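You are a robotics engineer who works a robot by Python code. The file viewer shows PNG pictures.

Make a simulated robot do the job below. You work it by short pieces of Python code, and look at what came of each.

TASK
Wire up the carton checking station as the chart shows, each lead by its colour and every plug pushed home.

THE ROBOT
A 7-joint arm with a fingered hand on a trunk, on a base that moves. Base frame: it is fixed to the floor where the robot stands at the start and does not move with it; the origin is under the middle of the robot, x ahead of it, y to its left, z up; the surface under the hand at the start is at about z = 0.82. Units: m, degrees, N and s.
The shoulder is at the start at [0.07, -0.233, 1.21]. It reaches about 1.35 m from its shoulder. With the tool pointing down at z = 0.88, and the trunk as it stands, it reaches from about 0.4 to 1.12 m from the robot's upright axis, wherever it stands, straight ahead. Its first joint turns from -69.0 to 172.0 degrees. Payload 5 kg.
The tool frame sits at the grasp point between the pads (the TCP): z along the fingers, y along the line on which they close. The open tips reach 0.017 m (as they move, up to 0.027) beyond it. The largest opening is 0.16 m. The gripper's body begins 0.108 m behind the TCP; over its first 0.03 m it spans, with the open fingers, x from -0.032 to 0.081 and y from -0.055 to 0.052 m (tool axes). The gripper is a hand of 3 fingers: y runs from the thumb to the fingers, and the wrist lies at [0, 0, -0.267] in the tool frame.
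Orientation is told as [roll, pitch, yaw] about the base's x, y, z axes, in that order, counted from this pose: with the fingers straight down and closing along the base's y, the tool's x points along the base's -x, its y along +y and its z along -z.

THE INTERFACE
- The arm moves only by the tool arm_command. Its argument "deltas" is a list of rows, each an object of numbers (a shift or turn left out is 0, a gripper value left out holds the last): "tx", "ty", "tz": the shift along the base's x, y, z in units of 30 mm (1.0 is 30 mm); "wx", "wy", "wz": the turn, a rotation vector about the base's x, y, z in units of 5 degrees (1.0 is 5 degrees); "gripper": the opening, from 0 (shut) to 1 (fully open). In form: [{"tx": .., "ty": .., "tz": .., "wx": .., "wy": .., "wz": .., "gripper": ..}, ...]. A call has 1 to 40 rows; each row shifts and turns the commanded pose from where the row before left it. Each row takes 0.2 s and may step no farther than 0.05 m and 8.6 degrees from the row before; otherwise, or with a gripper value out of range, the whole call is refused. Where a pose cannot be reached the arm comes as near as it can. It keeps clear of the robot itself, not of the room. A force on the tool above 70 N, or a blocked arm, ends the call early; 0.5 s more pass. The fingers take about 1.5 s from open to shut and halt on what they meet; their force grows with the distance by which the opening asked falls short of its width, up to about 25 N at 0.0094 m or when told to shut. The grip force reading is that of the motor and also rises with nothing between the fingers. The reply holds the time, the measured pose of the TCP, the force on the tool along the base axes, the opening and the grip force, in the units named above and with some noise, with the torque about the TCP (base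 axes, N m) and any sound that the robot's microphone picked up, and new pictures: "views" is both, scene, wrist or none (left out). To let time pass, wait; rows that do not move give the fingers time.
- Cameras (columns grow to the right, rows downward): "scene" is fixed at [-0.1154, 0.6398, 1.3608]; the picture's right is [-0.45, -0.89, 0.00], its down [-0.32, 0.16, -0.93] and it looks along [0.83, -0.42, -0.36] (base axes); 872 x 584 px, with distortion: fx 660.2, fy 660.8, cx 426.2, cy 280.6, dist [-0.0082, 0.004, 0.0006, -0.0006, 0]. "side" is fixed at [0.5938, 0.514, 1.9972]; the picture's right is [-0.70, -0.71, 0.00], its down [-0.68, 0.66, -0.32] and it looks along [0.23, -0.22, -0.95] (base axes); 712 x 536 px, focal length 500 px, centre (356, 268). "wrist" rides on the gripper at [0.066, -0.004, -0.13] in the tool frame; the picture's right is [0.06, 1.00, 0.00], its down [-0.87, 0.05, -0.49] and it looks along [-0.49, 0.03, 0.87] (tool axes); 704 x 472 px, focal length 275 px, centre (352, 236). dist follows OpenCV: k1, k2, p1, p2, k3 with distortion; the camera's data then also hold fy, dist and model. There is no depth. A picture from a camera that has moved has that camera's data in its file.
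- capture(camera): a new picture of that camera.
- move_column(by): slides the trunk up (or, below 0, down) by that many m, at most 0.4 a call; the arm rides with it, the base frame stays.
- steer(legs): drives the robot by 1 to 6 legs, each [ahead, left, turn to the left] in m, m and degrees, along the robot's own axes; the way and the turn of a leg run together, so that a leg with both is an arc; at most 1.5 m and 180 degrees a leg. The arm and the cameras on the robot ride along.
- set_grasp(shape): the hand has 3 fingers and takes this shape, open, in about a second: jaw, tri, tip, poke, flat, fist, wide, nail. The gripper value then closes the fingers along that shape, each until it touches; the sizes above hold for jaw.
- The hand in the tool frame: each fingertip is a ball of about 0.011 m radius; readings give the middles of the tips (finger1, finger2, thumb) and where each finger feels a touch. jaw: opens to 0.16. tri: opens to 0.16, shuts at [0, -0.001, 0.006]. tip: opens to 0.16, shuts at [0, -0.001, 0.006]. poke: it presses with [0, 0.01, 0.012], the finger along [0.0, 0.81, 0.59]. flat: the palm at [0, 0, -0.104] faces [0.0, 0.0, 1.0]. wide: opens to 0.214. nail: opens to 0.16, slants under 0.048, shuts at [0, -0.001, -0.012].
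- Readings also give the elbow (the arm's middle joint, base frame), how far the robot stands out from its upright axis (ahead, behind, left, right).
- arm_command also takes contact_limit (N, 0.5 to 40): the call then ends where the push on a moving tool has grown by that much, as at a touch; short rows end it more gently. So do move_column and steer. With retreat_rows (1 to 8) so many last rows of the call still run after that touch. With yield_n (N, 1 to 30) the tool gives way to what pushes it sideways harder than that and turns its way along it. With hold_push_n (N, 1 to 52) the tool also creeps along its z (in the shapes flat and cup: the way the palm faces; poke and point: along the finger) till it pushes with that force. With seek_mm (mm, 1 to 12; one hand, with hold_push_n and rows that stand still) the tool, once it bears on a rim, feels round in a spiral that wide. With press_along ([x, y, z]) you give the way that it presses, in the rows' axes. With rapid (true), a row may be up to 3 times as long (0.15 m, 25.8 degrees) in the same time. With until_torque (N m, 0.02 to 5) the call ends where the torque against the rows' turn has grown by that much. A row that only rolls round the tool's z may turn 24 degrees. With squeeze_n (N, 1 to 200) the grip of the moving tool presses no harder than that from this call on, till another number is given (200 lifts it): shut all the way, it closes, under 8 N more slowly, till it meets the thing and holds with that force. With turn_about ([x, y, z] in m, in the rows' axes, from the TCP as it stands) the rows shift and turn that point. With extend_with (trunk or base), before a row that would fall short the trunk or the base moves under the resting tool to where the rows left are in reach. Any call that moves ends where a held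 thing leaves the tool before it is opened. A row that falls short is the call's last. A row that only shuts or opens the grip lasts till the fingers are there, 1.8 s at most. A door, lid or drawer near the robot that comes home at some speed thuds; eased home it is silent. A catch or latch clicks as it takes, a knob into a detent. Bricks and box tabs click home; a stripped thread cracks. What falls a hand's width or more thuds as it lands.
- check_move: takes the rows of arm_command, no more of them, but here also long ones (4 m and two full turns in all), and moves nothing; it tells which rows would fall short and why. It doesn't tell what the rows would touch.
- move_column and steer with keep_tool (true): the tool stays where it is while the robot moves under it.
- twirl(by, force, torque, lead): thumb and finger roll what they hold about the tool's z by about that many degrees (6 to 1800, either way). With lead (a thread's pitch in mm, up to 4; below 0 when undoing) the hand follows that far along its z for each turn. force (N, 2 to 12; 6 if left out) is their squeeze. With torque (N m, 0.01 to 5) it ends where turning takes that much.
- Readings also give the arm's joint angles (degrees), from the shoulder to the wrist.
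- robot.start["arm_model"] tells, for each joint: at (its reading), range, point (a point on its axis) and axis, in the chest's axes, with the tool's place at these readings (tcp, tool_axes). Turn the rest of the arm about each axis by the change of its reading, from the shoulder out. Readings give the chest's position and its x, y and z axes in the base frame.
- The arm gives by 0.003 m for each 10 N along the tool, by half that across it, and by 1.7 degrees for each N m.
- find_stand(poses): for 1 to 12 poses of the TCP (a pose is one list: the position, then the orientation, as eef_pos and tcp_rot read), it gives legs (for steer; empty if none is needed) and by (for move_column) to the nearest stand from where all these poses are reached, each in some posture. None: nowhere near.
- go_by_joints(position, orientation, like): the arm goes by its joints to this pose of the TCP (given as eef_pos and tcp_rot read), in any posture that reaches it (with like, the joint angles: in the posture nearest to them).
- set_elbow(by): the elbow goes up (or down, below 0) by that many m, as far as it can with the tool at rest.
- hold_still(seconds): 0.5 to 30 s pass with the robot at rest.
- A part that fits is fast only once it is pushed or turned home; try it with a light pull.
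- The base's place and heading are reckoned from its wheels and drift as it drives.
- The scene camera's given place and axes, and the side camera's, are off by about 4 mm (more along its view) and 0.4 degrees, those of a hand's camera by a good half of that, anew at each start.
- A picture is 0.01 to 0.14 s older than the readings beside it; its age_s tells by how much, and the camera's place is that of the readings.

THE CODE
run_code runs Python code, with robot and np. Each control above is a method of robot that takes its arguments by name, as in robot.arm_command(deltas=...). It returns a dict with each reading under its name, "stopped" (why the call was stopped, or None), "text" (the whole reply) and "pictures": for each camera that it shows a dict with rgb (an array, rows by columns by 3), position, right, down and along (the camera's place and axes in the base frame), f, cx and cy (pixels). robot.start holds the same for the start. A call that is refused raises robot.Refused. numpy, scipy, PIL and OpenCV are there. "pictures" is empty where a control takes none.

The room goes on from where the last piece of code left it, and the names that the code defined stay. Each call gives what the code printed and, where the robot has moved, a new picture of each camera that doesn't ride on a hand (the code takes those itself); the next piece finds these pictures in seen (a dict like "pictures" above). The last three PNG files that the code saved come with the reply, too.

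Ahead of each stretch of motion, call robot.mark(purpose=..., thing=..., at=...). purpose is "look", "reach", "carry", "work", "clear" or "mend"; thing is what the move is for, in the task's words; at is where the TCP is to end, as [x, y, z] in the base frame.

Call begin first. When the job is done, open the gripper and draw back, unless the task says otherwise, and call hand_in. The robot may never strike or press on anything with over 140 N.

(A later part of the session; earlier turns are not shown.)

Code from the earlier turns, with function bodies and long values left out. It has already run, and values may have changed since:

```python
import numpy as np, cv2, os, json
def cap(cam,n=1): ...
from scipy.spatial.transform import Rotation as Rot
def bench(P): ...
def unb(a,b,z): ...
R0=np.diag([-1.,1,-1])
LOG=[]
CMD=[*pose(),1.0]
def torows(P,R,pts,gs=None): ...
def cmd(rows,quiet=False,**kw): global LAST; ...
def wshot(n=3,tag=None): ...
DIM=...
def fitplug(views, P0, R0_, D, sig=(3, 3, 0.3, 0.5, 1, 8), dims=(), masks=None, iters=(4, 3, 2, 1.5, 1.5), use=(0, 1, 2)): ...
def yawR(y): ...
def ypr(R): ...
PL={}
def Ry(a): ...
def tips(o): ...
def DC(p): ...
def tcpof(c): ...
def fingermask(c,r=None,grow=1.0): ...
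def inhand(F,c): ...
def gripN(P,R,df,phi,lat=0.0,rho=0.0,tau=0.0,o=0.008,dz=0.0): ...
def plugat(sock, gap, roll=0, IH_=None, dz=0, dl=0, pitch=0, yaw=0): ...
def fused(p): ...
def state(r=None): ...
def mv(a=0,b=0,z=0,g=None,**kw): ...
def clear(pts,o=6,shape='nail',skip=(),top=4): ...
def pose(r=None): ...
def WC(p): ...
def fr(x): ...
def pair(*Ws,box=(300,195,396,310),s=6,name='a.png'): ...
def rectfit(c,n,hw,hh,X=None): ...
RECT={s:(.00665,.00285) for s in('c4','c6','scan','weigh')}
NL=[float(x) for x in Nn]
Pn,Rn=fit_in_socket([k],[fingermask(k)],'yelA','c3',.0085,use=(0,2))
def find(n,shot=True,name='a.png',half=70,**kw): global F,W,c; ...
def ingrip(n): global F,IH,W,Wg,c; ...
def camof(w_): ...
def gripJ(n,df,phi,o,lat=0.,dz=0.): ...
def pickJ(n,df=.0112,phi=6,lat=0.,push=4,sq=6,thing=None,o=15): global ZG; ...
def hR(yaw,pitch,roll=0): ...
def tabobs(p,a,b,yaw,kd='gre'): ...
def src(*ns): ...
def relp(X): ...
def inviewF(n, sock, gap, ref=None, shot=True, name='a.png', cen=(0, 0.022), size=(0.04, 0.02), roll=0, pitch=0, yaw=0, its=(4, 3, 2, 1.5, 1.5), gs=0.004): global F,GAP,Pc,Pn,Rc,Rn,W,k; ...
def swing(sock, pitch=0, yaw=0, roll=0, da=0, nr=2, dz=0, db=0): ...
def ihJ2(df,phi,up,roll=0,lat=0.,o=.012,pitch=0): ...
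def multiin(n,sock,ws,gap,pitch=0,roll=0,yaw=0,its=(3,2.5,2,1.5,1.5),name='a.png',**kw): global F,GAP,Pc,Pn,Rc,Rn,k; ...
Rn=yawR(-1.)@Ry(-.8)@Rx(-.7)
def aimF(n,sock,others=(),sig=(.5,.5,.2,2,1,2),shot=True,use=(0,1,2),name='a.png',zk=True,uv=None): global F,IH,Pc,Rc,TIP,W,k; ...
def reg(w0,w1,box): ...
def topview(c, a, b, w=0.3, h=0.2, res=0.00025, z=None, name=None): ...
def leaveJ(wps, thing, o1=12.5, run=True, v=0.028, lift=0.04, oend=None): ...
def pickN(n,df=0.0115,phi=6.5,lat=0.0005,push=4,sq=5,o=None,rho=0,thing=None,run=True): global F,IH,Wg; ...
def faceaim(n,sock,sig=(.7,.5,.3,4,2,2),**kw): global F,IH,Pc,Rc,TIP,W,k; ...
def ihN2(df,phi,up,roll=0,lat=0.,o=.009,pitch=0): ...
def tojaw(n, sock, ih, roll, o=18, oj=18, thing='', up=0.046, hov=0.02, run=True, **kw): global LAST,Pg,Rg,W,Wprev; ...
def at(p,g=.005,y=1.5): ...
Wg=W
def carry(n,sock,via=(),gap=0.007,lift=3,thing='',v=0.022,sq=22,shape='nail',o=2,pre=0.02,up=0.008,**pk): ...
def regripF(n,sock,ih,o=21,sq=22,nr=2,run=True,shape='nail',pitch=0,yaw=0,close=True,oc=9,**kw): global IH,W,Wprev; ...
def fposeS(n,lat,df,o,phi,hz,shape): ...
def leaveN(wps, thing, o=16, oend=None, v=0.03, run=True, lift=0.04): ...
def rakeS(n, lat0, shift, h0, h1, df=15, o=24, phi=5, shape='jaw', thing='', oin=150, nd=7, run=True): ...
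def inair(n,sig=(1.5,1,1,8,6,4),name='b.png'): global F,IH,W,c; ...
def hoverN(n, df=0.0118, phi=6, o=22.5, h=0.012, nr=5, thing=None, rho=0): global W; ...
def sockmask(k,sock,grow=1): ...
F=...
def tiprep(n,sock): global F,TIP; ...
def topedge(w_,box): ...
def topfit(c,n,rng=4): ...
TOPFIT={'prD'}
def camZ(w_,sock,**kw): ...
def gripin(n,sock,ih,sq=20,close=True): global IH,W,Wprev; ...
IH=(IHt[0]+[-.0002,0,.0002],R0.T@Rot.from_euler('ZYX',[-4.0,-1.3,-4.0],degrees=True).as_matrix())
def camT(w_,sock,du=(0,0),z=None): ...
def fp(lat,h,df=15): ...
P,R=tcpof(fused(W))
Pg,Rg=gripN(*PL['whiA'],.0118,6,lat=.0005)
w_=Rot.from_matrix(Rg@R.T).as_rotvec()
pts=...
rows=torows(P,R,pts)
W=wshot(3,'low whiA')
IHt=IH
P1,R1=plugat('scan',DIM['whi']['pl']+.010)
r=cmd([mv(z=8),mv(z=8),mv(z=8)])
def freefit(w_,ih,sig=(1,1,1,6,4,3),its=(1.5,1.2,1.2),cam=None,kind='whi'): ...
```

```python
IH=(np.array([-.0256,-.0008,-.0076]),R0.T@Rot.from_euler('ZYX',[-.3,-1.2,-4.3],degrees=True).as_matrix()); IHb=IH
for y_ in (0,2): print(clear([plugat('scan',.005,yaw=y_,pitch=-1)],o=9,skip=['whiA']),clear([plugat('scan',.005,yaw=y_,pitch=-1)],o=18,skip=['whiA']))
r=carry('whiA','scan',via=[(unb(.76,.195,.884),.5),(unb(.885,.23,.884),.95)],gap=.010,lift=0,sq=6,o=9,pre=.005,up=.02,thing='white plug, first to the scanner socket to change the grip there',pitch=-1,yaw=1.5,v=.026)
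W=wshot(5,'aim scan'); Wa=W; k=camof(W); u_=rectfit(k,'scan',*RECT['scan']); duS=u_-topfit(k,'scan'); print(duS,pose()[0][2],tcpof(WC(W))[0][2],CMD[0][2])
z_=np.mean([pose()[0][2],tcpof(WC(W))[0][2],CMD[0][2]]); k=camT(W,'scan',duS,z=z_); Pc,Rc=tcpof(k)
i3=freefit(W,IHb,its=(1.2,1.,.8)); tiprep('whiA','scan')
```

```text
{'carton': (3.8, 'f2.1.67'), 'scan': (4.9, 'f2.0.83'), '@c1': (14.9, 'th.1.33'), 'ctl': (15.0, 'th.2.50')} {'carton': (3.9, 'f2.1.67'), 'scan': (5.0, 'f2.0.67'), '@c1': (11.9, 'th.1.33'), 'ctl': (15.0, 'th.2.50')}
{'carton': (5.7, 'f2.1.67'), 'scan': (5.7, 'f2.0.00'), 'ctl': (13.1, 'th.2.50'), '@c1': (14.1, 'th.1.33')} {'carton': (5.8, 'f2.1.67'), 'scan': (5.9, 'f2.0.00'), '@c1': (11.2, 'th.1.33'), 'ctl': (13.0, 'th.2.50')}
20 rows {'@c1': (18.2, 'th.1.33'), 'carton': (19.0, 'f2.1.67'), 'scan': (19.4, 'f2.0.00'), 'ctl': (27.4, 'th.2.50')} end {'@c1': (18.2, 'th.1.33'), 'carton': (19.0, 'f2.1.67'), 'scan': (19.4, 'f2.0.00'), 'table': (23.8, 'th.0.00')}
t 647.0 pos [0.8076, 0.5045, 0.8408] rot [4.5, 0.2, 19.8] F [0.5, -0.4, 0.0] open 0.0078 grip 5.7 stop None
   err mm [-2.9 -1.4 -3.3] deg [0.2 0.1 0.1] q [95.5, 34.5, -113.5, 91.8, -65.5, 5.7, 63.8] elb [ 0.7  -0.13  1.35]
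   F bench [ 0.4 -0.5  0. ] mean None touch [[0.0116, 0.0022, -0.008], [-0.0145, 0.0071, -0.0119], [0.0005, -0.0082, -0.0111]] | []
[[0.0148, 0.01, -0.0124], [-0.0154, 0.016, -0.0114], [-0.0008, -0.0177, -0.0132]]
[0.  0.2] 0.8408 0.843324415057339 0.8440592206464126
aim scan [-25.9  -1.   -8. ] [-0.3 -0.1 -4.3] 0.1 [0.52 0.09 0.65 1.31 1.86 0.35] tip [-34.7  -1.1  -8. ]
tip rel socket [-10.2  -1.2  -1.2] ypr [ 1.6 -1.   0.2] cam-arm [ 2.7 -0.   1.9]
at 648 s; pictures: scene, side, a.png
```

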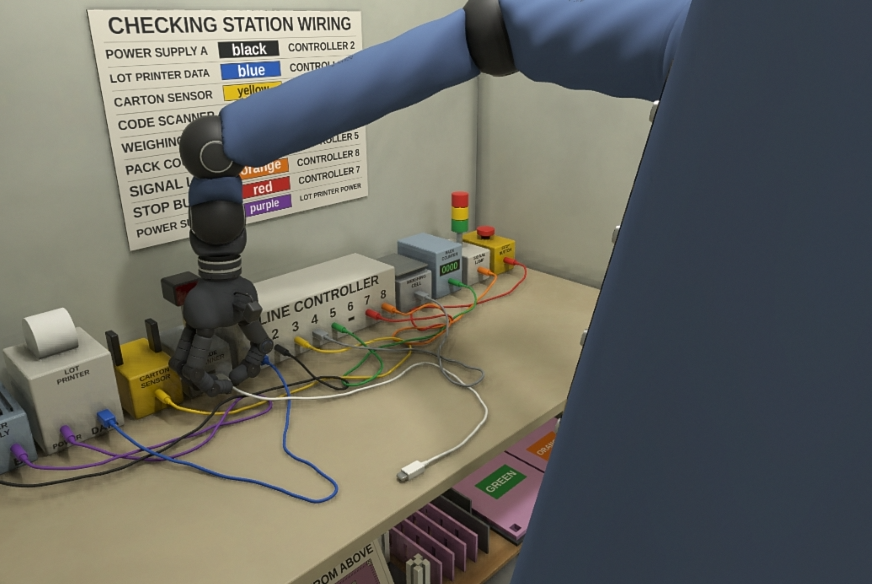

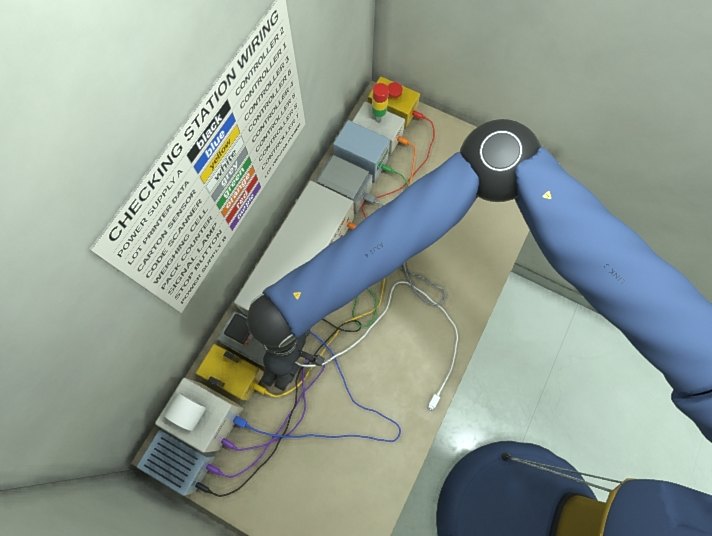

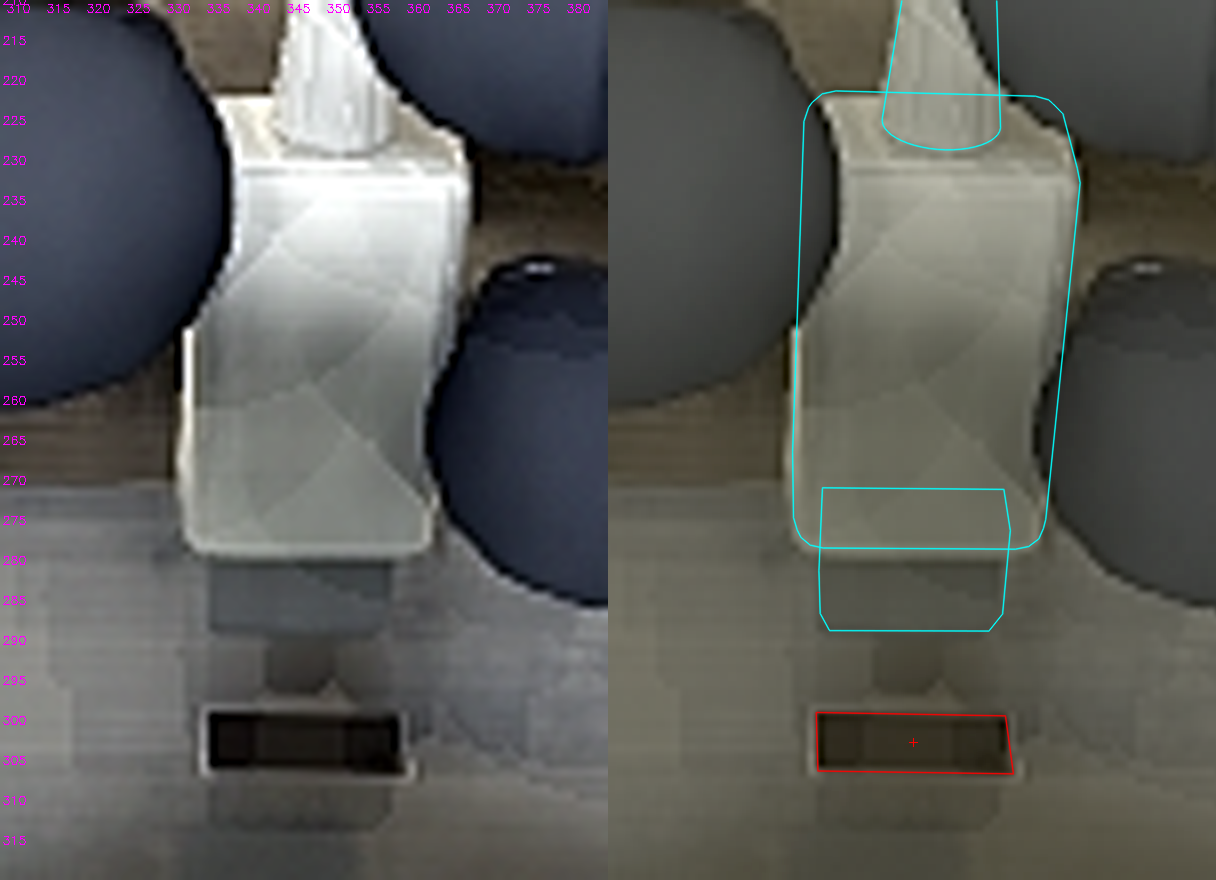

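```python
IH=(np.array([-.0258,-.00095,-.0078]),R0.T@Rot.from_euler('ZYX',[-.3,-.7,-4.3],degrees=True).as_matrix()); IHb=IH
k=camT(W,'scan',duS,z=.8431); Pc,Rc=tcpof(k); tiprep('whiA','scan'); TOPFIT.add('scan')
r=cmd(nudgeF('whiA','scan',.003,pitch=-.5,yaw=1)); state(); print(r['ft_torque'])
W=wshot(5,'near scan'); zs=[pose()[0][2],tcpof(WC(W))[0][2],CMD[0][2],CMD[0][2]]; print(zs); k=camT(W,'scan',duS,z=np.mean(zs)); Pc,Rc=tcpof(k); tiprep('whiA','scan')
```

```text
tip rel socket [-10.3  -1.4  -0.7] ypr [ 1.6 -0.5  0.2] cam-arm [ 2.3 -0.1  2.3]
t 653.1 pos [0.816, 0.5096, 0.8421] rot [4.3, 0.7, 19.0] F [-0.1, -0.3, 0.7] open 0.0076 grip 5.9 stop None
   err mm [-0.1  0.6 -1.7] deg [-0.2  0.5 -0.2] q [95.4, 33.7, -113.3, 90.1, -66.1, 6.6, 63.8] elb [ 0.7  -0.12  1.35]
   F bench [-0.2 -0.3  0.7] mean None touch [[0.0125, 0.0012, -0.0073], [-0.0151, 0.0067, -0.0115], [-0.0001, -0.0083, -0.0124]] | []
[-0.02, 0.02, -0.01]
[np.float64(0.8421), np.float64(0.842942972650773), np.float64(0.8437954928311163), np.float64(0.8437954928311163)]
tip rel socket [-2.  -0.1 -0.9] ypr [ 0.8 -0.  -0. ] cam-arm [ 1.1 -0.6  1.1]
at 654 s; pictures: scene, side, a.png
```

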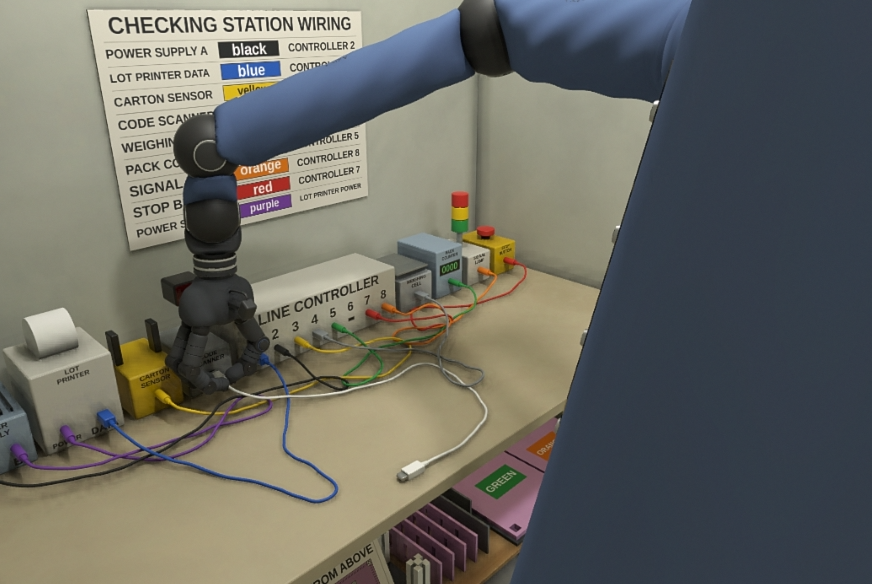

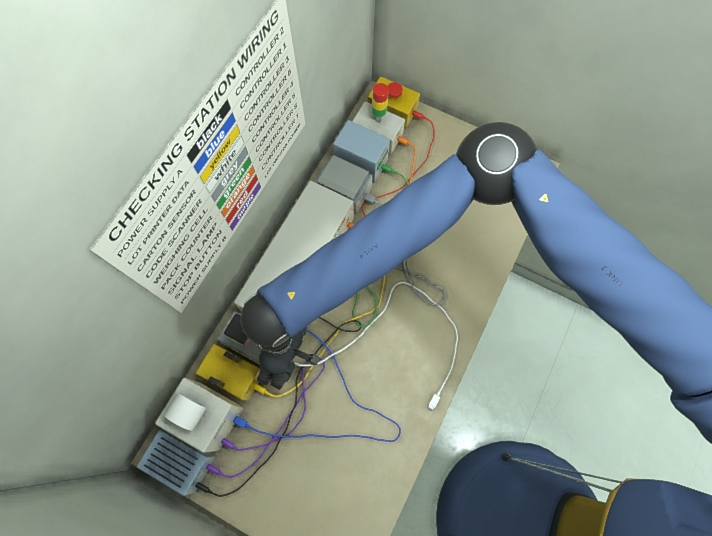

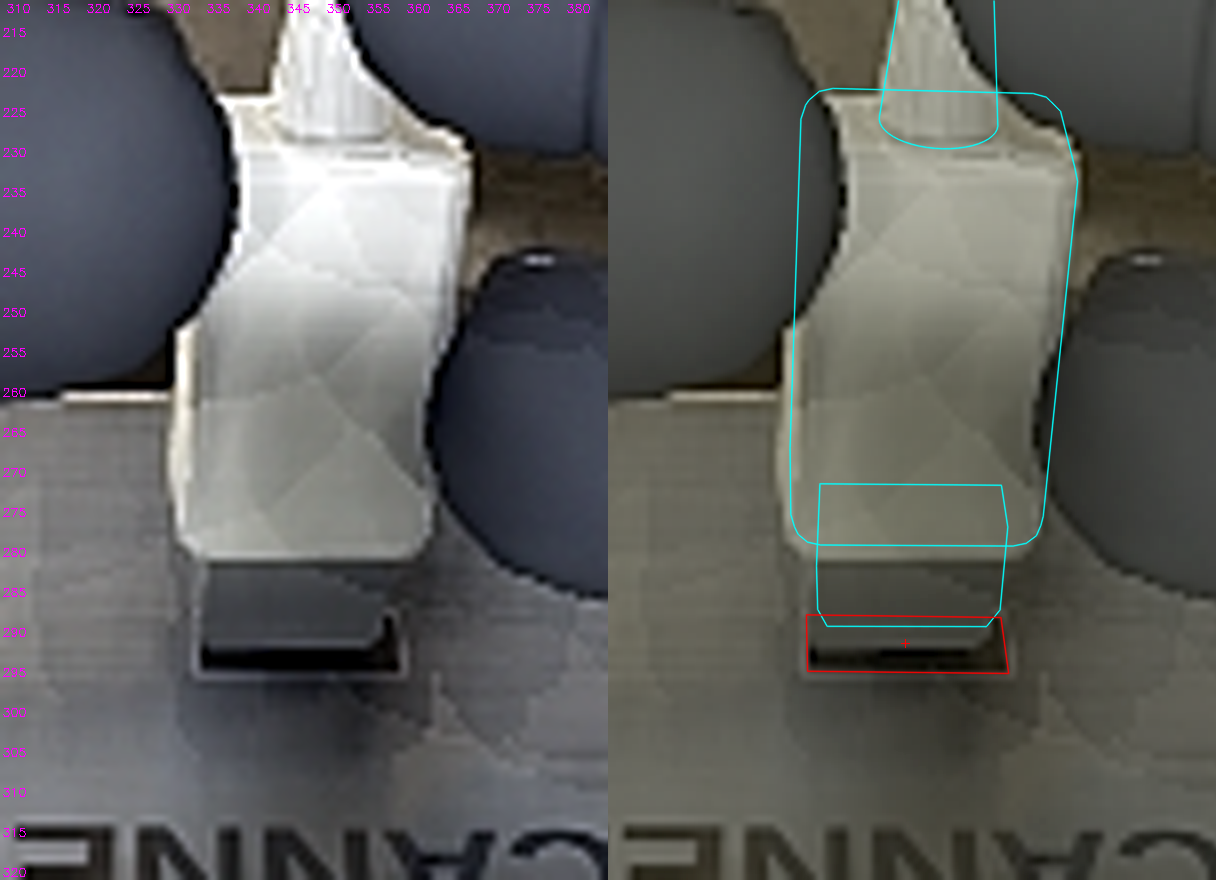

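```python
import time
Wn=W; W=wshot(3,'near scan'); t0=time.time()
i4=freefit(Wn,IHb,sig=(1,1,1,8,8,3),its=(3,2,1.2,1.)); i5=freefit(W,i4,sig=(1,1,1,8,8,3),its=(2,1.2,1.)); print(time.time()-t0)
IH=i5; k=camT(W,'scan',duS,z=.8432); Pc,Rc=tcpof(k); tiprep('whiA','scan'); print(time.time()-t0)
```

```text
near scan [-26.3  -1.4  -9. ] [-0.8 -4.6 -6.3] 0.09 [0.42 0.08 0.51 1.12 0.75 0.29] tip [-35.1  -1.5  -9.7]
near scan [-26.1  -1.4  -9.3] [-0.9 -4.5 -6.5] 0.09 [0.38 0.1  0.53 1.12 0.74 0.3 ] tip [-34.9  -1.5 -10. ]
0.9099156856536865
tip rel socket [-1.7 -0.8  1.1] ypr [-0.1 -3.8 -2.2] cam-arm [ 1.  -0.6  1.1]
2.1597962379455566
at 654 s; pictures: a.png
```

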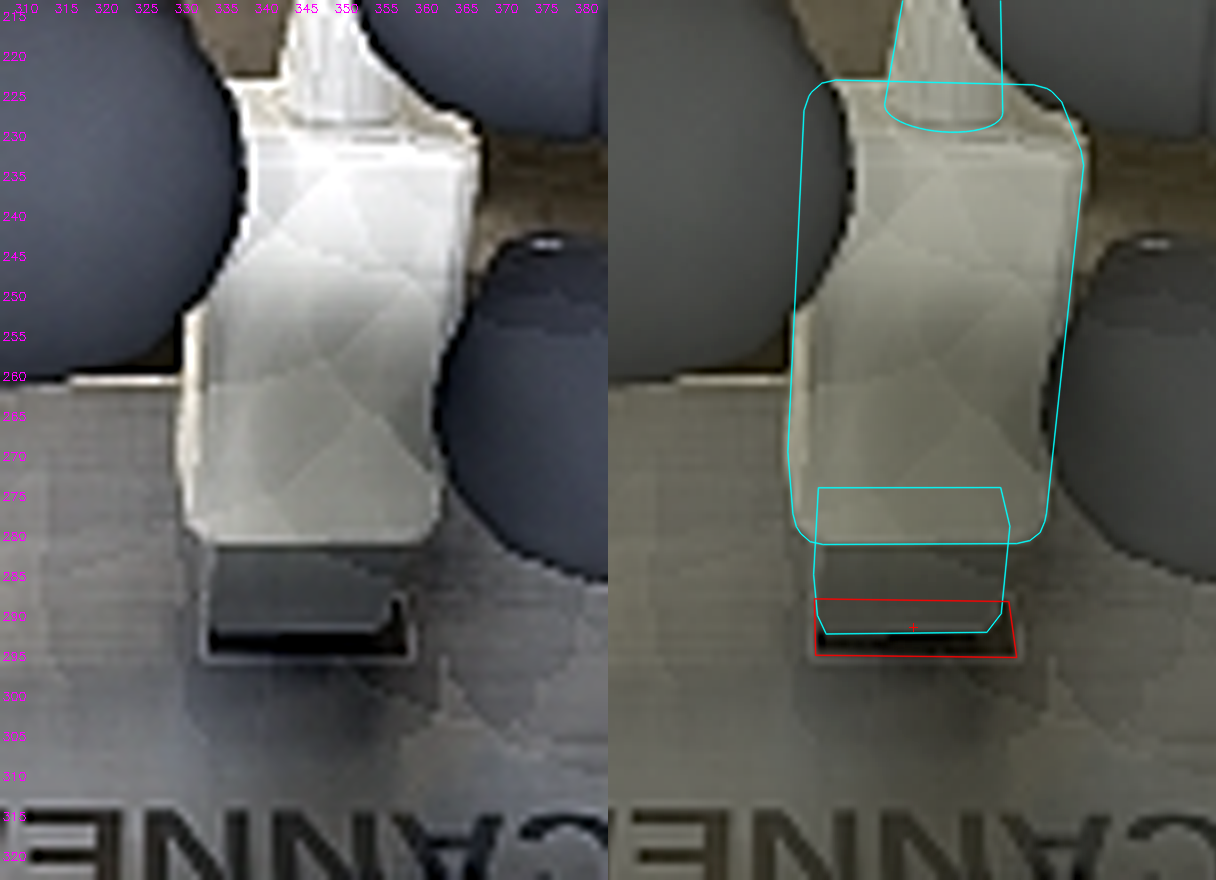

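```python
IH=(np.array([-.0261,-.0014,-.0093]),R0.T@Rot.from_euler('ZYX',[-.9,-5.3,-8],degrees=True).as_matrix())
print(clear([plugat('scan',.005,pitch=-1,yaw=1)],o=9))
rows=nudgeF('whiA','scan',.0014,pitch=-1,yaw=1)
robot.mark(purpose='work',thing='white plug part-way into the scanner socket',at=plugat('scan',.0055,pitch=-1,yaw=1)[0].tolist())
Wprev=W; r=cmd(rows+[mv(1.1)]*4,contact_limit=3.5); state(); print(r['ft_torque'])
W=wshot(3,'in scan'); pair(Wprev,W,box=(306,205,392,320))
```

```text
{'carton': (3.5, 'f2.1.67'), 'scan': (5.7, 'f2.0.83'), 'ctl': (7.9, 'th.2.67'), '@c1': (11.2, 'th.1.50')}
t 655.7 pos [0.8186, 0.5115, 0.8454] rot [8.0, 3.6, 20.2] F [-1.9, -0.1, 0.6] open 0.0075 grip 6.8 stop stopped in row 6: the force on the tool changed by as much as was asked; the commanded pose now lies on the row's line, as far along as the tool got
   err mm [-2.2  1.1  1.2] deg [ 0.1 -0.5 -0.2] q [94.6, 34.5, -112.3, 87.5, -65.4, 11.4, 60.1] elb [ 0.7  -0.13  1.34]
   F bench [-1.8  0.5  0.6] mean None touch [[0.0105, 0.0012, -0.0038], [-0.0149, 0.0065, -0.0122], [-0.0011, -0.0079, -0.0106]] | []
[-0.02, -0.06, 0.01]
at 656 s; pictures: scene, side, a.png
```

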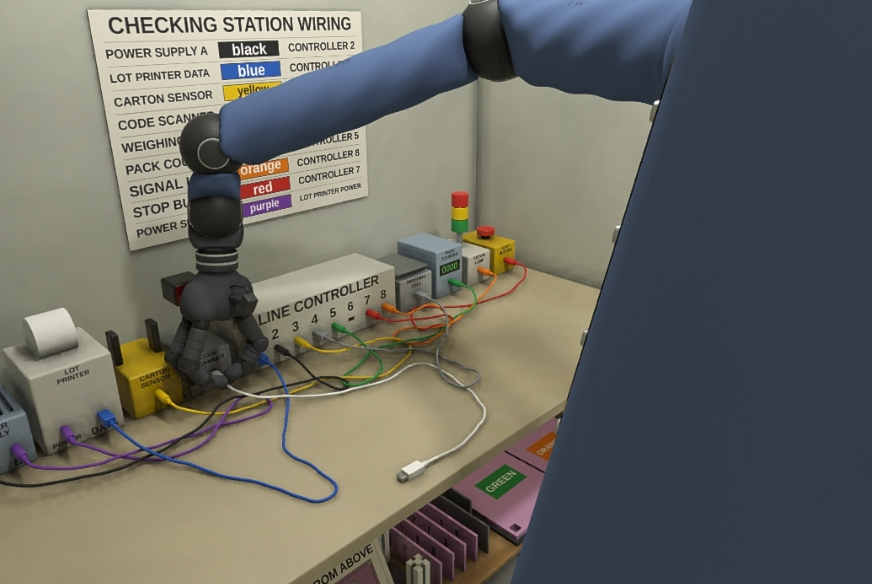

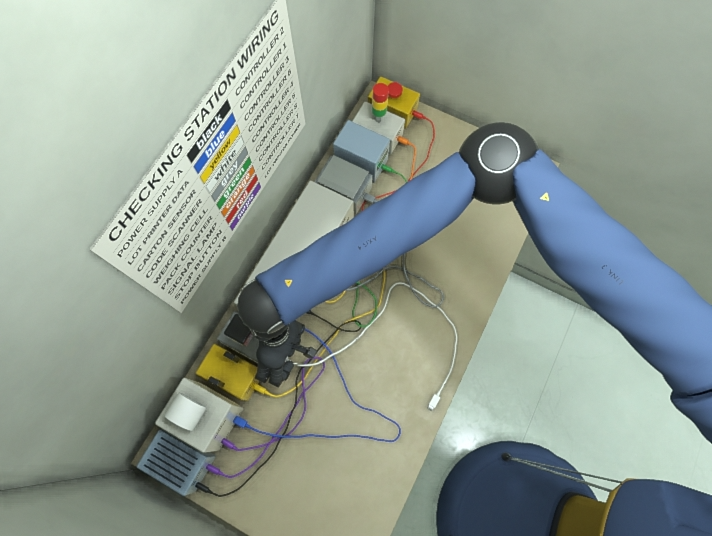

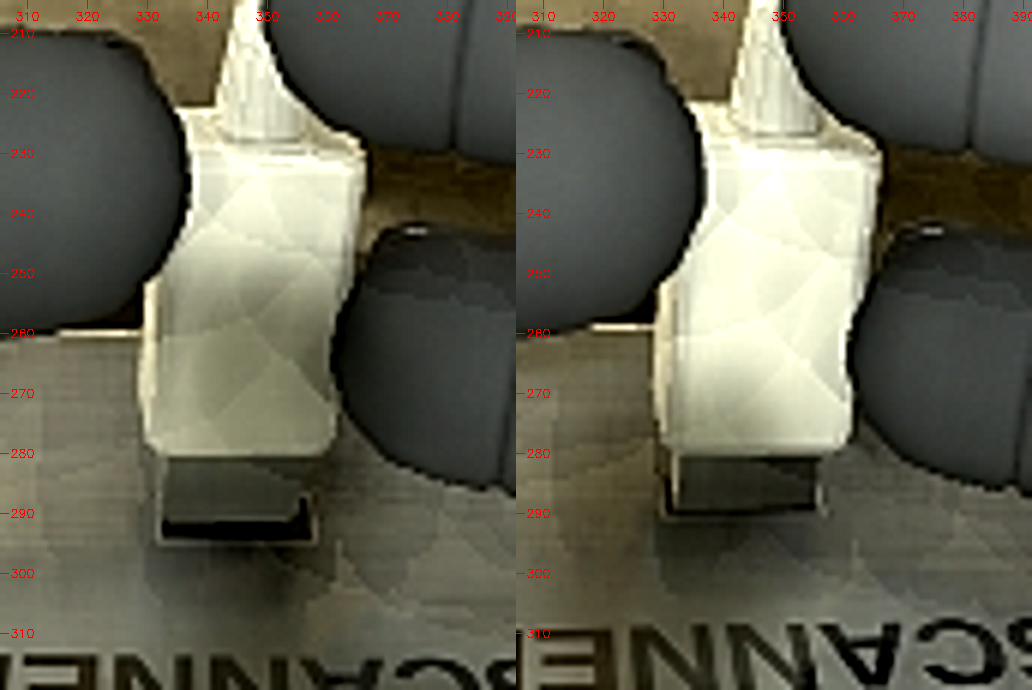

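```python
CMD[0],CMD[1]=pose(); Wprev=W; Ps=pose()[0]
r=cmd([mv(.5,0,.2),mv(.8,0,.3),mv(.8),mv(.8),mv(.8)],hold_push_n=10,press_along=NL,squeeze_n=14); state(); print(r['ft_torque'],(bench(pose()[0]-Ps)*1000).round(1))
W=wshot(4,'in scan'); pair(Wprev,W,box=(306,205,392,320)); multiin('whiA','scan',[W],.005,pitch=-3,its=(2,1.5,1.2,1.2),name='b.png')
```

```text
t 656.9 pos [0.8208, 0.5121, 0.8457] rot [7.9, 3.6, 20.2] F [-10.9, -3.7, 0.4] open 0.0056 grip 14.0 stop None
   err mm [-1.4 -0.1 -0.2] deg [-0.1 -0.   0. ] q [94.5, 34.2, -112.3, 86.8, -65.5, 11.7, 59.6] elb [ 0.7  -0.12  1.35]
   F bench [-11.5  -0.2   0.4] mean None touch [[0.0117, 0.0014, -0.0033], [-0.0148, 0.0074, -0.0123], [-0.0009, -0.0085, -0.0092]] | []
[0.05, -0.07, -0.01] [ 2.3 -0.1  0.3]
gap 4.8(0.5) yaw 0.9(0.7) pitch 0.0(3.2) roll 0.8(1.3) off 0.2 0.1 cam-arm [[1.1, -0.8, -0.6]]
   balls [[-40.7, 8.7, 6.9], [-10.0, 15.5, 6.8], [-24.5, -17.4, 4.3]] touch [[-37.9, 2.5, -2.3], [-11.0, 8.0, 5.6], [-24.8, -7.8, 1.5]]
at 657 s; pictures: scene, side, a.png, b.png
```

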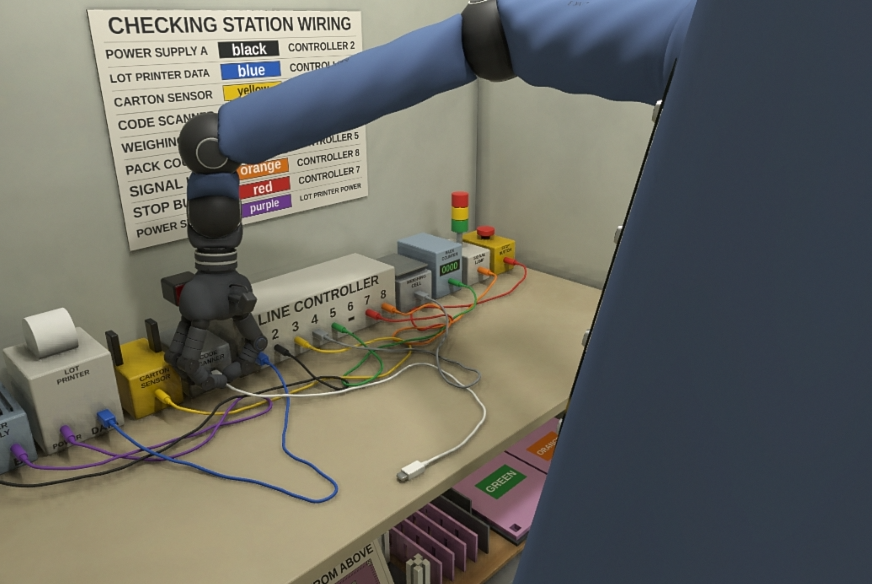

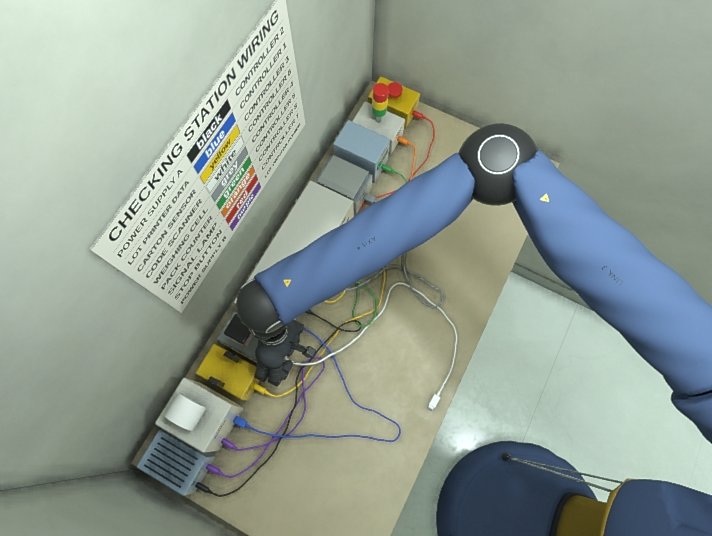

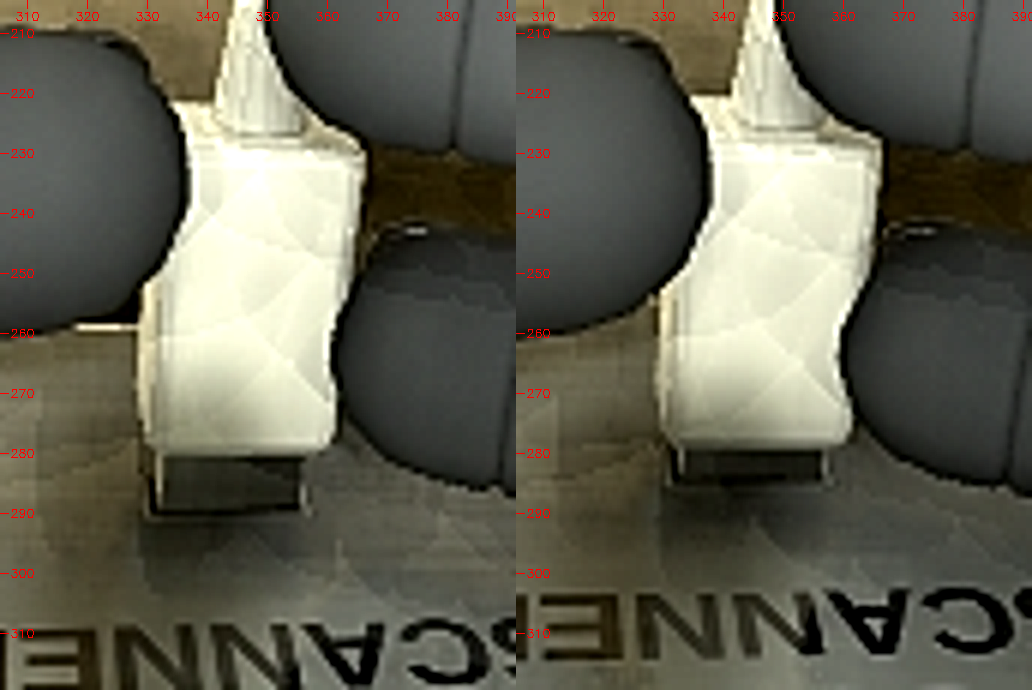

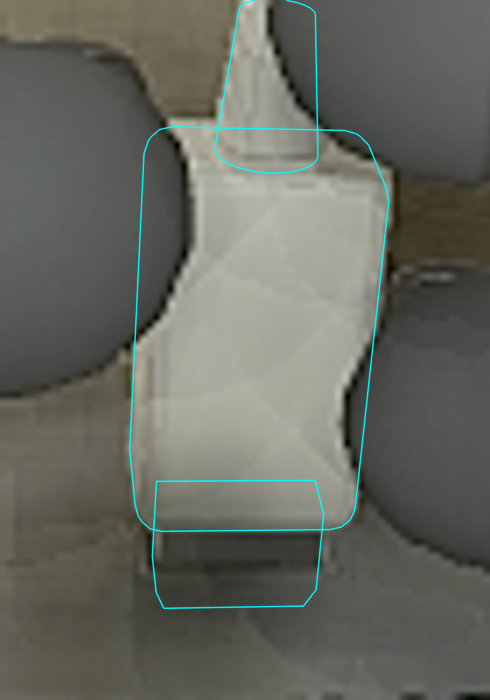

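```python
print(DIM['grn'],DIM['red'])
for roll in (0,3,6):
  for up in (.001,.0025,.004):
    ih=ihJ2(.012,6,up,roll=roll,o=.011)
    print(roll,up,clear([plugat('c6',0,IH_=ih)],o=10,shape='jaw',top=3),clear([plugat('c6',0,IH_=ih)],o=14.5,shape='jaw',top=3))
for i,(rows,kw,r) in enumerate(LOG[195:224],195): print(i,len(rows),{k_:v for k_,v in kw.items() if k_!='press_along'},np.round(bench(np.array(r['eef_pos'])),4),r['tcp_rot'],r['opening'],r['finger_force'],np.round(bench(np.array(r['wrist_force'],float)),1),r.get('touch'))
```

```text
{'k': 'r', 'L': 0.027, 'w': 0.0119, 'pl': 0.014, 'pw': 0.0035, 'bl': 0.01, 'b0': 0.0078, 'b1': 0.0058} {'k': 'r', 'L': 0.0273, 'w': 0.0139, 'pl': 0.0303, 'pw': 0.0062, 'bl': 0.01, 'b0': 0.008, 'b1': 0.0056}
0 0.001 {'@c5': (-0.2, 'f2.0.67'), 'ctl': (1.4, 'f2.0.00'), '@c7': (1.7, 'th.0.33')} {'@c5': (-1.3, 'f2.0.50'), '@c7': (-0.0, 'th.0.33'), 'ctl': (1.7, 'f2.0.00')}
0 0.0025 {'@c5': (1.0, 'f2.0.67'), 'ctl': (1.4, 'f2.0.00'), '@c7': (2.4, 'th.0.33')} {'@c5': (-0.2, 'f2.0.50'), '@c7': (0.8, 'th.0.33'), 'ctl': (1.7, 'f2.0.00')}
0 0.004 {'ctl': (1.4, 'f2.0.00'), '@c5': (2.1, 'f2.0.50'), '@c7': (3.2, 'th.0.33')} {'@c5': (0.9, 'f2.0.50'), '@c7': (1.6, 'th.0.17'), 'ctl': (1.7, 'f2.0.00')}
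3 0.001 {'@c7': (-0.0, 'th.0.50'), '@c5': (0.7, 'f2.0.67'), 'ctl': (1.4, 'f2.0.00')} {'@c7': (-1.5, 'th.0.50'), '@c5': (-0.5, 'f2.0.50'), 'ctl': (1.7, 'f2.0.00')}
3 0.0025 {'@c7': (0.8, 'th.0.50'), 'ctl': (1.4, 'f2.0.00'), '@c5': (1.7, 'f2.0.50')} {'@c7': (-0.7, 'th.0.33'), '@c5': (0.5, 'f2.0.50'), 'ctl': (1.7, 'f2.0.00')}
3 0.004 {'ctl': (1.4, 'f2.0.00'), '@c7': (1.8, 'th.0.33'), '@c5': (2.7, 'f2.0.50')} {'@c7': (0.1, 'th.0.33'), '@c5': (1.6, 'f2.0.50'), 'ctl': (1.7, 'f2.0.00')}
6 0.001 {'@c7': (-1.8, 'th.0.67'), 'ctl': (1.4, 'f2.0.00'), '@c5': (1.5, 'f2.0.50')} {'@c7': (-3.2, 'th.0.50'), '@c5': (0.3, 'f2.0.50'), 'ctl': (1.7, 'f2.0.00')}
6 0.0025 {'@c7': (-0.8, 'th.0.50'), 'ctl': (1.4, 'f2.0.00'), '@c5': (2.4, 'f2.0.50')} {'@c7': (-2.3, 'th.0.50'), '@c5': (1.3, 'f2.0.50'), 'ctl': (1.7, 'f2.0.00')}
6 0.004 {'@c7': (0.0, 'th.0.50'), 'ctl': (1.4, 'f2.0.00'), '@c5': (3.5, 'f2.0.50')} {'@c7': (-1.4, 'th.0.50'), 'ctl': (1.7, 'f2.0.00'), '@c5': (2.3, 'f2.0.33')}
195 15 {} [ 0.8698 -0.3612  1.0486] [22.2, -8.2, -67.2] 0.0072 7.7 [ 0.3  0.  -0.6] [[0.0127, 0.0019, -0.007], [-0.0146, 0.0083, -0.012], [0.0006, -0.0084, -0.0116]]
196 11 {} [ 0.803  -0.4684  1.0971] [28.9, -14.8, -67.4] 0.0071 8.0 [ 0.7  0.5 -0.4] [[0.0122, 0.0013, -0.0071], [-0.0154, 0.0081, -0.0107], [0.0006, -0.0083, -0.0112]]
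197 19 {'squeeze_n': 8} [ 0.9217 -0.2122  0.85  ] [15.0, 4.5, 18.8] 0.007 7.6 [-0.1  0.7  0.6] [[0.0104, 0.0009, -0.006], [-0.0145, 0.0073, -0.0106], [0.0001, -0.0079, -0.0101]]
198 2 {} [ 0.9289 -0.2103  0.845 ] [17.3, 5.2, 21.5] 0.007 7.8 [-0.1  0.   0.4] [[0.0112, 0.0018, -0.0049], [-0.0146, 0.0074, -0.0114], [-0.0008, -0.0078, -0.0105]]
199 8 {'contact_limit': 2.5} [ 0.933  -0.2104  0.8469] [18.3, 5.2, 22.1] 0.0067 8.2 [-0.7 -0.5  0.2] [[0.0113, 0.0016, -0.0049], [-0.0156, 0.0081, -0.0098], [0.0, -0.0088, -0.009]]
200 3 {'hold_push_n': 7} [ 0.9366 -0.2108  0.8454] [18.3, 5.2, 22.1] 0.0068 8.1 [-8.  -1.   1.3] [[0.0112, 0.0014, -0.0039], [-0.0154, 0.0074, -0.0104], [-0.0003, -0.0086, -0.0089]]
201 2 {} [ 0.9369 -0.212   0.846 ] [18.3, 5.1, 22.2] 0.0121 0.2 [0.7 1.8 0.8] [None, [-0.0152, 0.0086, -0.0101], [-0.0012, -0.0084, -0.0087]]
202 5 {} [ 0.9402 -0.2131  0.8442] [1.6, -11.2, 17.8] 0.0123 0.0 [ 0.3  1.3 -0.2] [None, [-0.0153, 0.0078, -0.0079], [-0.0001, -0.0064, -0.0107]]
203 5 {'squeeze_n': 9} [ 0.9423 -0.2148  0.8427] [-7.4, -20.3, 19.2] 0.0099 8.4 [-0.5  1.5 -0.2] [[0.0121, 0.0042, -0.0085], [-0.014, 0.0075, -0.0088], [0.0012, -0.0081, -0.0113]]
204 2 {'squeeze_n': 14} [ 0.9419 -0.2142  0.8453] [-7.1, -14.3, 17.7] 0.008 13.9 [-0.7  1.   1.1] [[0.0143, 0.0037, -0.0085], [-0.0132, 0.0086, -0.0073], [0.0013, -0.0083, -0.0102]]
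205 5 {'contact_limit': 6} [ 0.9421 -0.2146  0.8455] [-7.3, -14.3, 17.5] 0.0081 14.0 [-3.6  1.1  1.6] [[0.0141, 0.0033, -0.009], [-0.0144, 0.0076, -0.0077], [0.0007, -0.0077, -0.0109]]
206 2 {} [ 0.9425 -0.2148  0.8455] [-7.3, -14.2, 17.5] 0.0208 0.0 [0.3 0.  0. ] None
207 6 {} [ 0.9352 -0.2149  0.9007] [4.0, -6.0, 23.5] 0.0209 0.1 [-0.  -1.   0.6] None
208 4 {'squeeze_n': 12} [ 0.9392 -0.2133  0.8742] [4.1, -5.9, 23.6] 0.0244 0.0 [ 0.1 -0.6  0.2] None
209 4 {} [ 0.9354 -0.2128  0.8596] [2.4, -1.0, 22.8] 0.0243 0.1 [0.  0.  0.4] None
210 3 {'squeeze_n': 16} [ 0.9368 -0.2143  0.8583] [2.4, -1.0, 22.8] 0.007 16.4 [-1.3 -0.7  0.7] [[0.0133, 0.0038, 0.0087], [-0.0144, 0.0071, 0.0064], [-0.0006, -0.008, 0.0047]]
211 18 {'squeeze_n': 16} [0.9257 0.0348 0.8633] [3.5, -1.4, 23.5] 0.007 16.2 [-0.7  0.5  1.1] [[0.0118, 0.0039, 0.0089], [-0.0138, 0.0069, 0.0057], [-0.0003, -0.0073, 0.0063]]
212 2 {} [0.932  0.0343 0.8587] [3.8, -0.1, 23.5] 0.007 16.2 [ 0.5 -0.3  0.6] [[0.0119, 0.0031, 0.0089], [-0.0147, 0.006, 0.0066], [-0.0012, -0.0075, 0.0068]]
213 6 {'contact_limit': 3.5, 'squeeze_n': 22} [0.9354 0.0337 0.8594] [3.7, -0.2, 23.6] 0.0071 22.2 [-0.4 -0.7 -1.3] [[0.012, 0.0048, 0.0094], [-0.0139, 0.0078, 0.0048], [-0.001, -0.0069, 0.007]]
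214 7 {'hold_push_n': 15} [0.939  0.0324 0.8597] [3.9, 0.4, 23.7] 0.0076 22.0 [-16.7  -0.6   1.7] [[0.0145, 0.0041, 0.0093], [-0.0152, 0.0081, 0.0055], [-0.0007, -0.0077, 0.0047]]
215 5 {'hold_push_n': 15} [0.9408 0.0332 0.86  ] [3.9, 0.4, 23.7] 0.0076 21.9 [-13.1  -1.3   2. ] [[0.0125, 0.0037, 0.0093], [-0.0152, 0.008, 0.0062], [-0.0008, -0.0075, 0.0055]]
216 4 {'hold_push_n': 19} [0.9446 0.0344 0.8597] [3.7, 0.5, 23.5] 0.0076 21.8 [-16.1   0.1   1.3] [[0.014, 0.0042, 0.009], [-0.0137, 0.0082, 0.0065], [-0.0016, -0.0069, 0.0049]]
217 3 {'hold_push_n': 20} [0.9449 0.0344 0.8596] [3.7, 0.6, 23.5] 0.0076 22.0 [-20.8  -0.4   2.5] [[0.0137, 0.004, 0.0093], [-0.015, 0.0081, 0.0058], [-0.0013, -0.0073, 0.0056]]
218 7 {} [0.9355 0.0378 0.9001] [3.9, -0.2, 27.0] 0.022 0.2 [-0.4  0.2 -0.4] None
219 12 {} [0.8546 0.0963 0.8947] [0.2, -1.0, 106.2] 0.1189 0.1 [-0.8  0.1 -0.2] None
220 11 {} [0.8735 0.1009 0.8309] [0.0, 0.0, 105.7] 0.0556 0.1 [-0.2  0.4 -0.3] None
221 5 {} [0.8844 0.0985 0.8246] [0.0, 0.0, 105.7] 0.0335 0.2 [-0.7 -0.3  0. ] None
222 4 {} [0.8745 0.1028 0.8197] [-0.1, 0.1, 96.7] 0.0227 0.1 [-1.2  0.5  1.9] [None, [-0.0181, 0.0189, -0.0007], None]
223 2 {'hold_push_n': 4} [0.8744 0.1028 0.8195] [0.0, 0.0, 96.7] 0.0229 0.0 [-1.3  0.1  3.7] [None, [-0.0159, 0.0179, -0.0014], None]
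at 657 s; pictures: none, as the robot has not moved
```

```python
ihc=ihJ2(.012,6,.0024,roll=0,o=.011)
tojaw('whiA','scan',ihc,0,o=19,oj=23,thing='white plug',its=(2.5,2,1.5,1.2),pitch=-3)
```

```text
rise {'carton': (5.8, 'f2.1.50', 0), 'scan': (7.2, 'f2.0.67', 0), 'ctl': (10.4, 'th.2.50', 0), '@c1': (12.5, 'th.1.33', 0)} open {'ctl': (13.8, 'th.1.00'), 'carton': (19.9, 'f2.0.00')} {'carton': (16.4, 'f2.0.00'), 'ctl': (16.6, 'th.1.00')} grip {'scan': (7.0, 'f2.0.00'), 'carton': (8.4, 'f2.1.50')}
   F bench [ 0.  -0.2 -0.2] mean None touch [None, None, [-0.0004, -0.0102, -0.0109]] | []
0.0196
t 659.8 pos [0.8183, 0.5098, 0.9057] rot [0.1, 0.2, 24.0] F [-0.4, -0.2, 0.5] open 0.0195 grip 0.0 stop None
   err mm [ 3.4  0.9 -0.8] deg [0.  0.3 0.2] q [100.8, 31.9, -114.1, 91.2, -71.6, 8.6, 60.9] elb [ 0.71 -0.11  1.4 ]
   F bench [-0.4 -0.1  0.5] mean None touch None | []
t 664.5 pos [0.8244, 0.5107, 0.8805] rot [0.1, 0.3, 24.0] F [0.3, -0.4, 0.2] open 0.0226 grip 0.2 stop None
   err mm [ 1.1 -0.9  1. ] deg [0. 0. 0.] q [98.8, 31.5, -114.4, 89.6, -70.4, 7.6, 60.0] elb [ 0.71 -0.1   1.38]
   F bench [ 0.2 -0.5  0.2] mean None touch None | []
[[0.0151, 0.0218, 0.0056], [-0.0143, 0.0208, 0.0054], [0.0003, -0.0233, 0.0055]]
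gap 4.7(0.1) yaw 3.8(0.2) pitch -1.8(1.2) roll 0.7(0.6) off -0.1 0.3 cam-arm [[1.3, -0.7, -0.6], [-0.4, -1.3, -0.3]]
   balls [[-39.6, 21.8, 10.6], [-9.2, 21.3, 7.3], [-26.4, -20.2, 4.5]] touch [None, None, [-25.2, -7.8, 3.7]]
   balls [[-40.5, 22.1, 24.1], [-11.1, 22.3, 23.2], [-23.8, -22.3, 24.1]] touch None
at 664 s; pictures: scene, side, a.png
```

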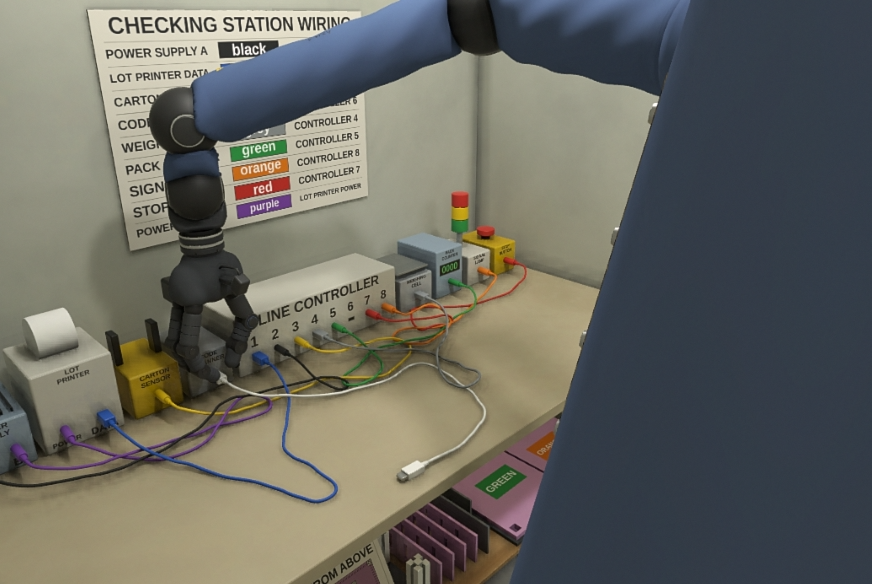

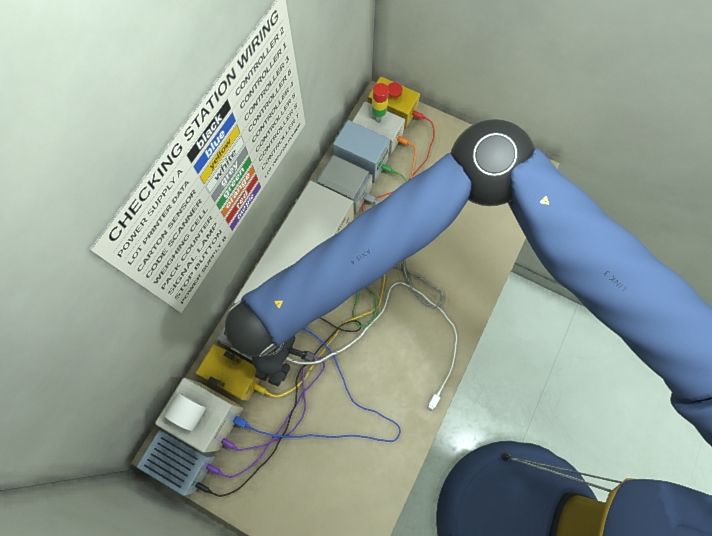

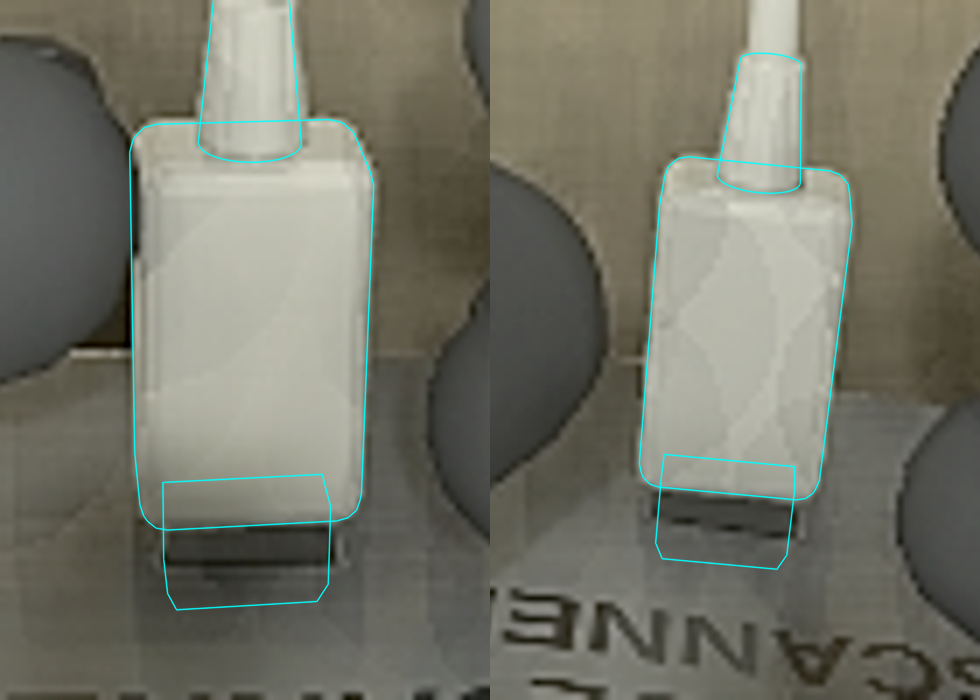

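```python
ihc=ihJ2(.012,6,.0022,roll=0,o=.011,pitch=2)
def gripin(n,sock,ih,sq=16):
    global IH,W,Wprev
    e=ypr(Rn); Rq=yawR(e[0]*.8)@Ry(e[1]); R1=Rq@ih[1].T; P1=Pn-R1@ih[0]; w_=Rot.from_matrix(R1@Rc.T).as_rotvec(); d=P1-Pc
    print('shift',(bench(d)*1000).round(1),np.degrees(w_).round(1),clear([(P1,R1)],o=23,shape='jaw',top=3),((P1+tips(.011)@R1.T-Pn)@Rn*1000).round(1).tolist())
    pts=[(Pc+np.r_[d[:2]*g,d[2]*f],Rot.from_rotvec(w_*g).as_matrix()@Rc) for f,g in((.25,.6),(.6,.95),(.9,1),(1,1))]
    CMD[0],CMD[1]=pose(); r=cmd(torows(Pc,Rc,pts)+[{},dict(gripper=0),{},{}],squeeze_n=sq); state(); IH=ih
    Wprev=W; W=wshot(4,'in '+sock); multiin(n,sock,[W],GAP,pitch=e[1],its=(2,1.5,1.2,1.2)); IH=inhand(F,k)
    print('in hand',(IH[0]*1000).round(1),Rot.from_matrix(R0@IH[1]).as_euler('ZYX',degrees=True).round(1))
gripin('whiA','scan',ihc)
topview(DC(cap('side',6)),.8,-.02,.6,.4,.0006,name='b.png')
```

```text
shift [ -0.3  -1.1 -21.6] [ 1.3 -3.9  2.9] {'scan': (8.1, 'f2.0.00'), 'ctl': (10.9, 'th.2.00'), 'carton': (13.1, 'f2.1.17')} [[-41.6, 14.6, 1.0], [-11.8, 17.4, 2.0], [-23.6, -17.8, 3.0]]
t 666.8 pos [0.8232, 0.5085, 0.8573] rot [-0.2, -3.7, 26.9] F [-0.2, 0.0, -0.4] open 0.0097 grip 15.8 stop None
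   err mm [-1.5 -0.6 -1.6] deg [0.1 0.1 0. ] q [97.1, 32.5, -115.1, 92.1, -66.8, 1.6, 58.7] elb [ 0.71 -0.11  1.37]
   F bench [-0.2  0.1 -0.4] mean [-0.42, 0.15, 0.0] touch [[0.0128, 0.0025, 0.0061], [-0.0153, 0.0062, 0.0062], [-0.0007, -0.0094, 0.0053]] | []
gap 4.3(0.5) yaw 4.0(0.4) pitch -3.0(3.0) roll -0.4(1.2) off -0.4 -0.0 cam-arm [[1.7, -0.3, -0.3]]
   balls [[-40.7, 9.8, 0.3], [-11.5, 16.4, 1.5], [-23.5, -17.6, 1.4]] touch [[-37.9, 1.7, 0.8], [-10.2, 7.9, 1.1], [-23.4, -8.9, 1.7]]
in hand [-24.8  -2.6   7.4] [-5.1  0.8 -0.6]
at 667 s; pictures: scene, side, a.png, b.png
```

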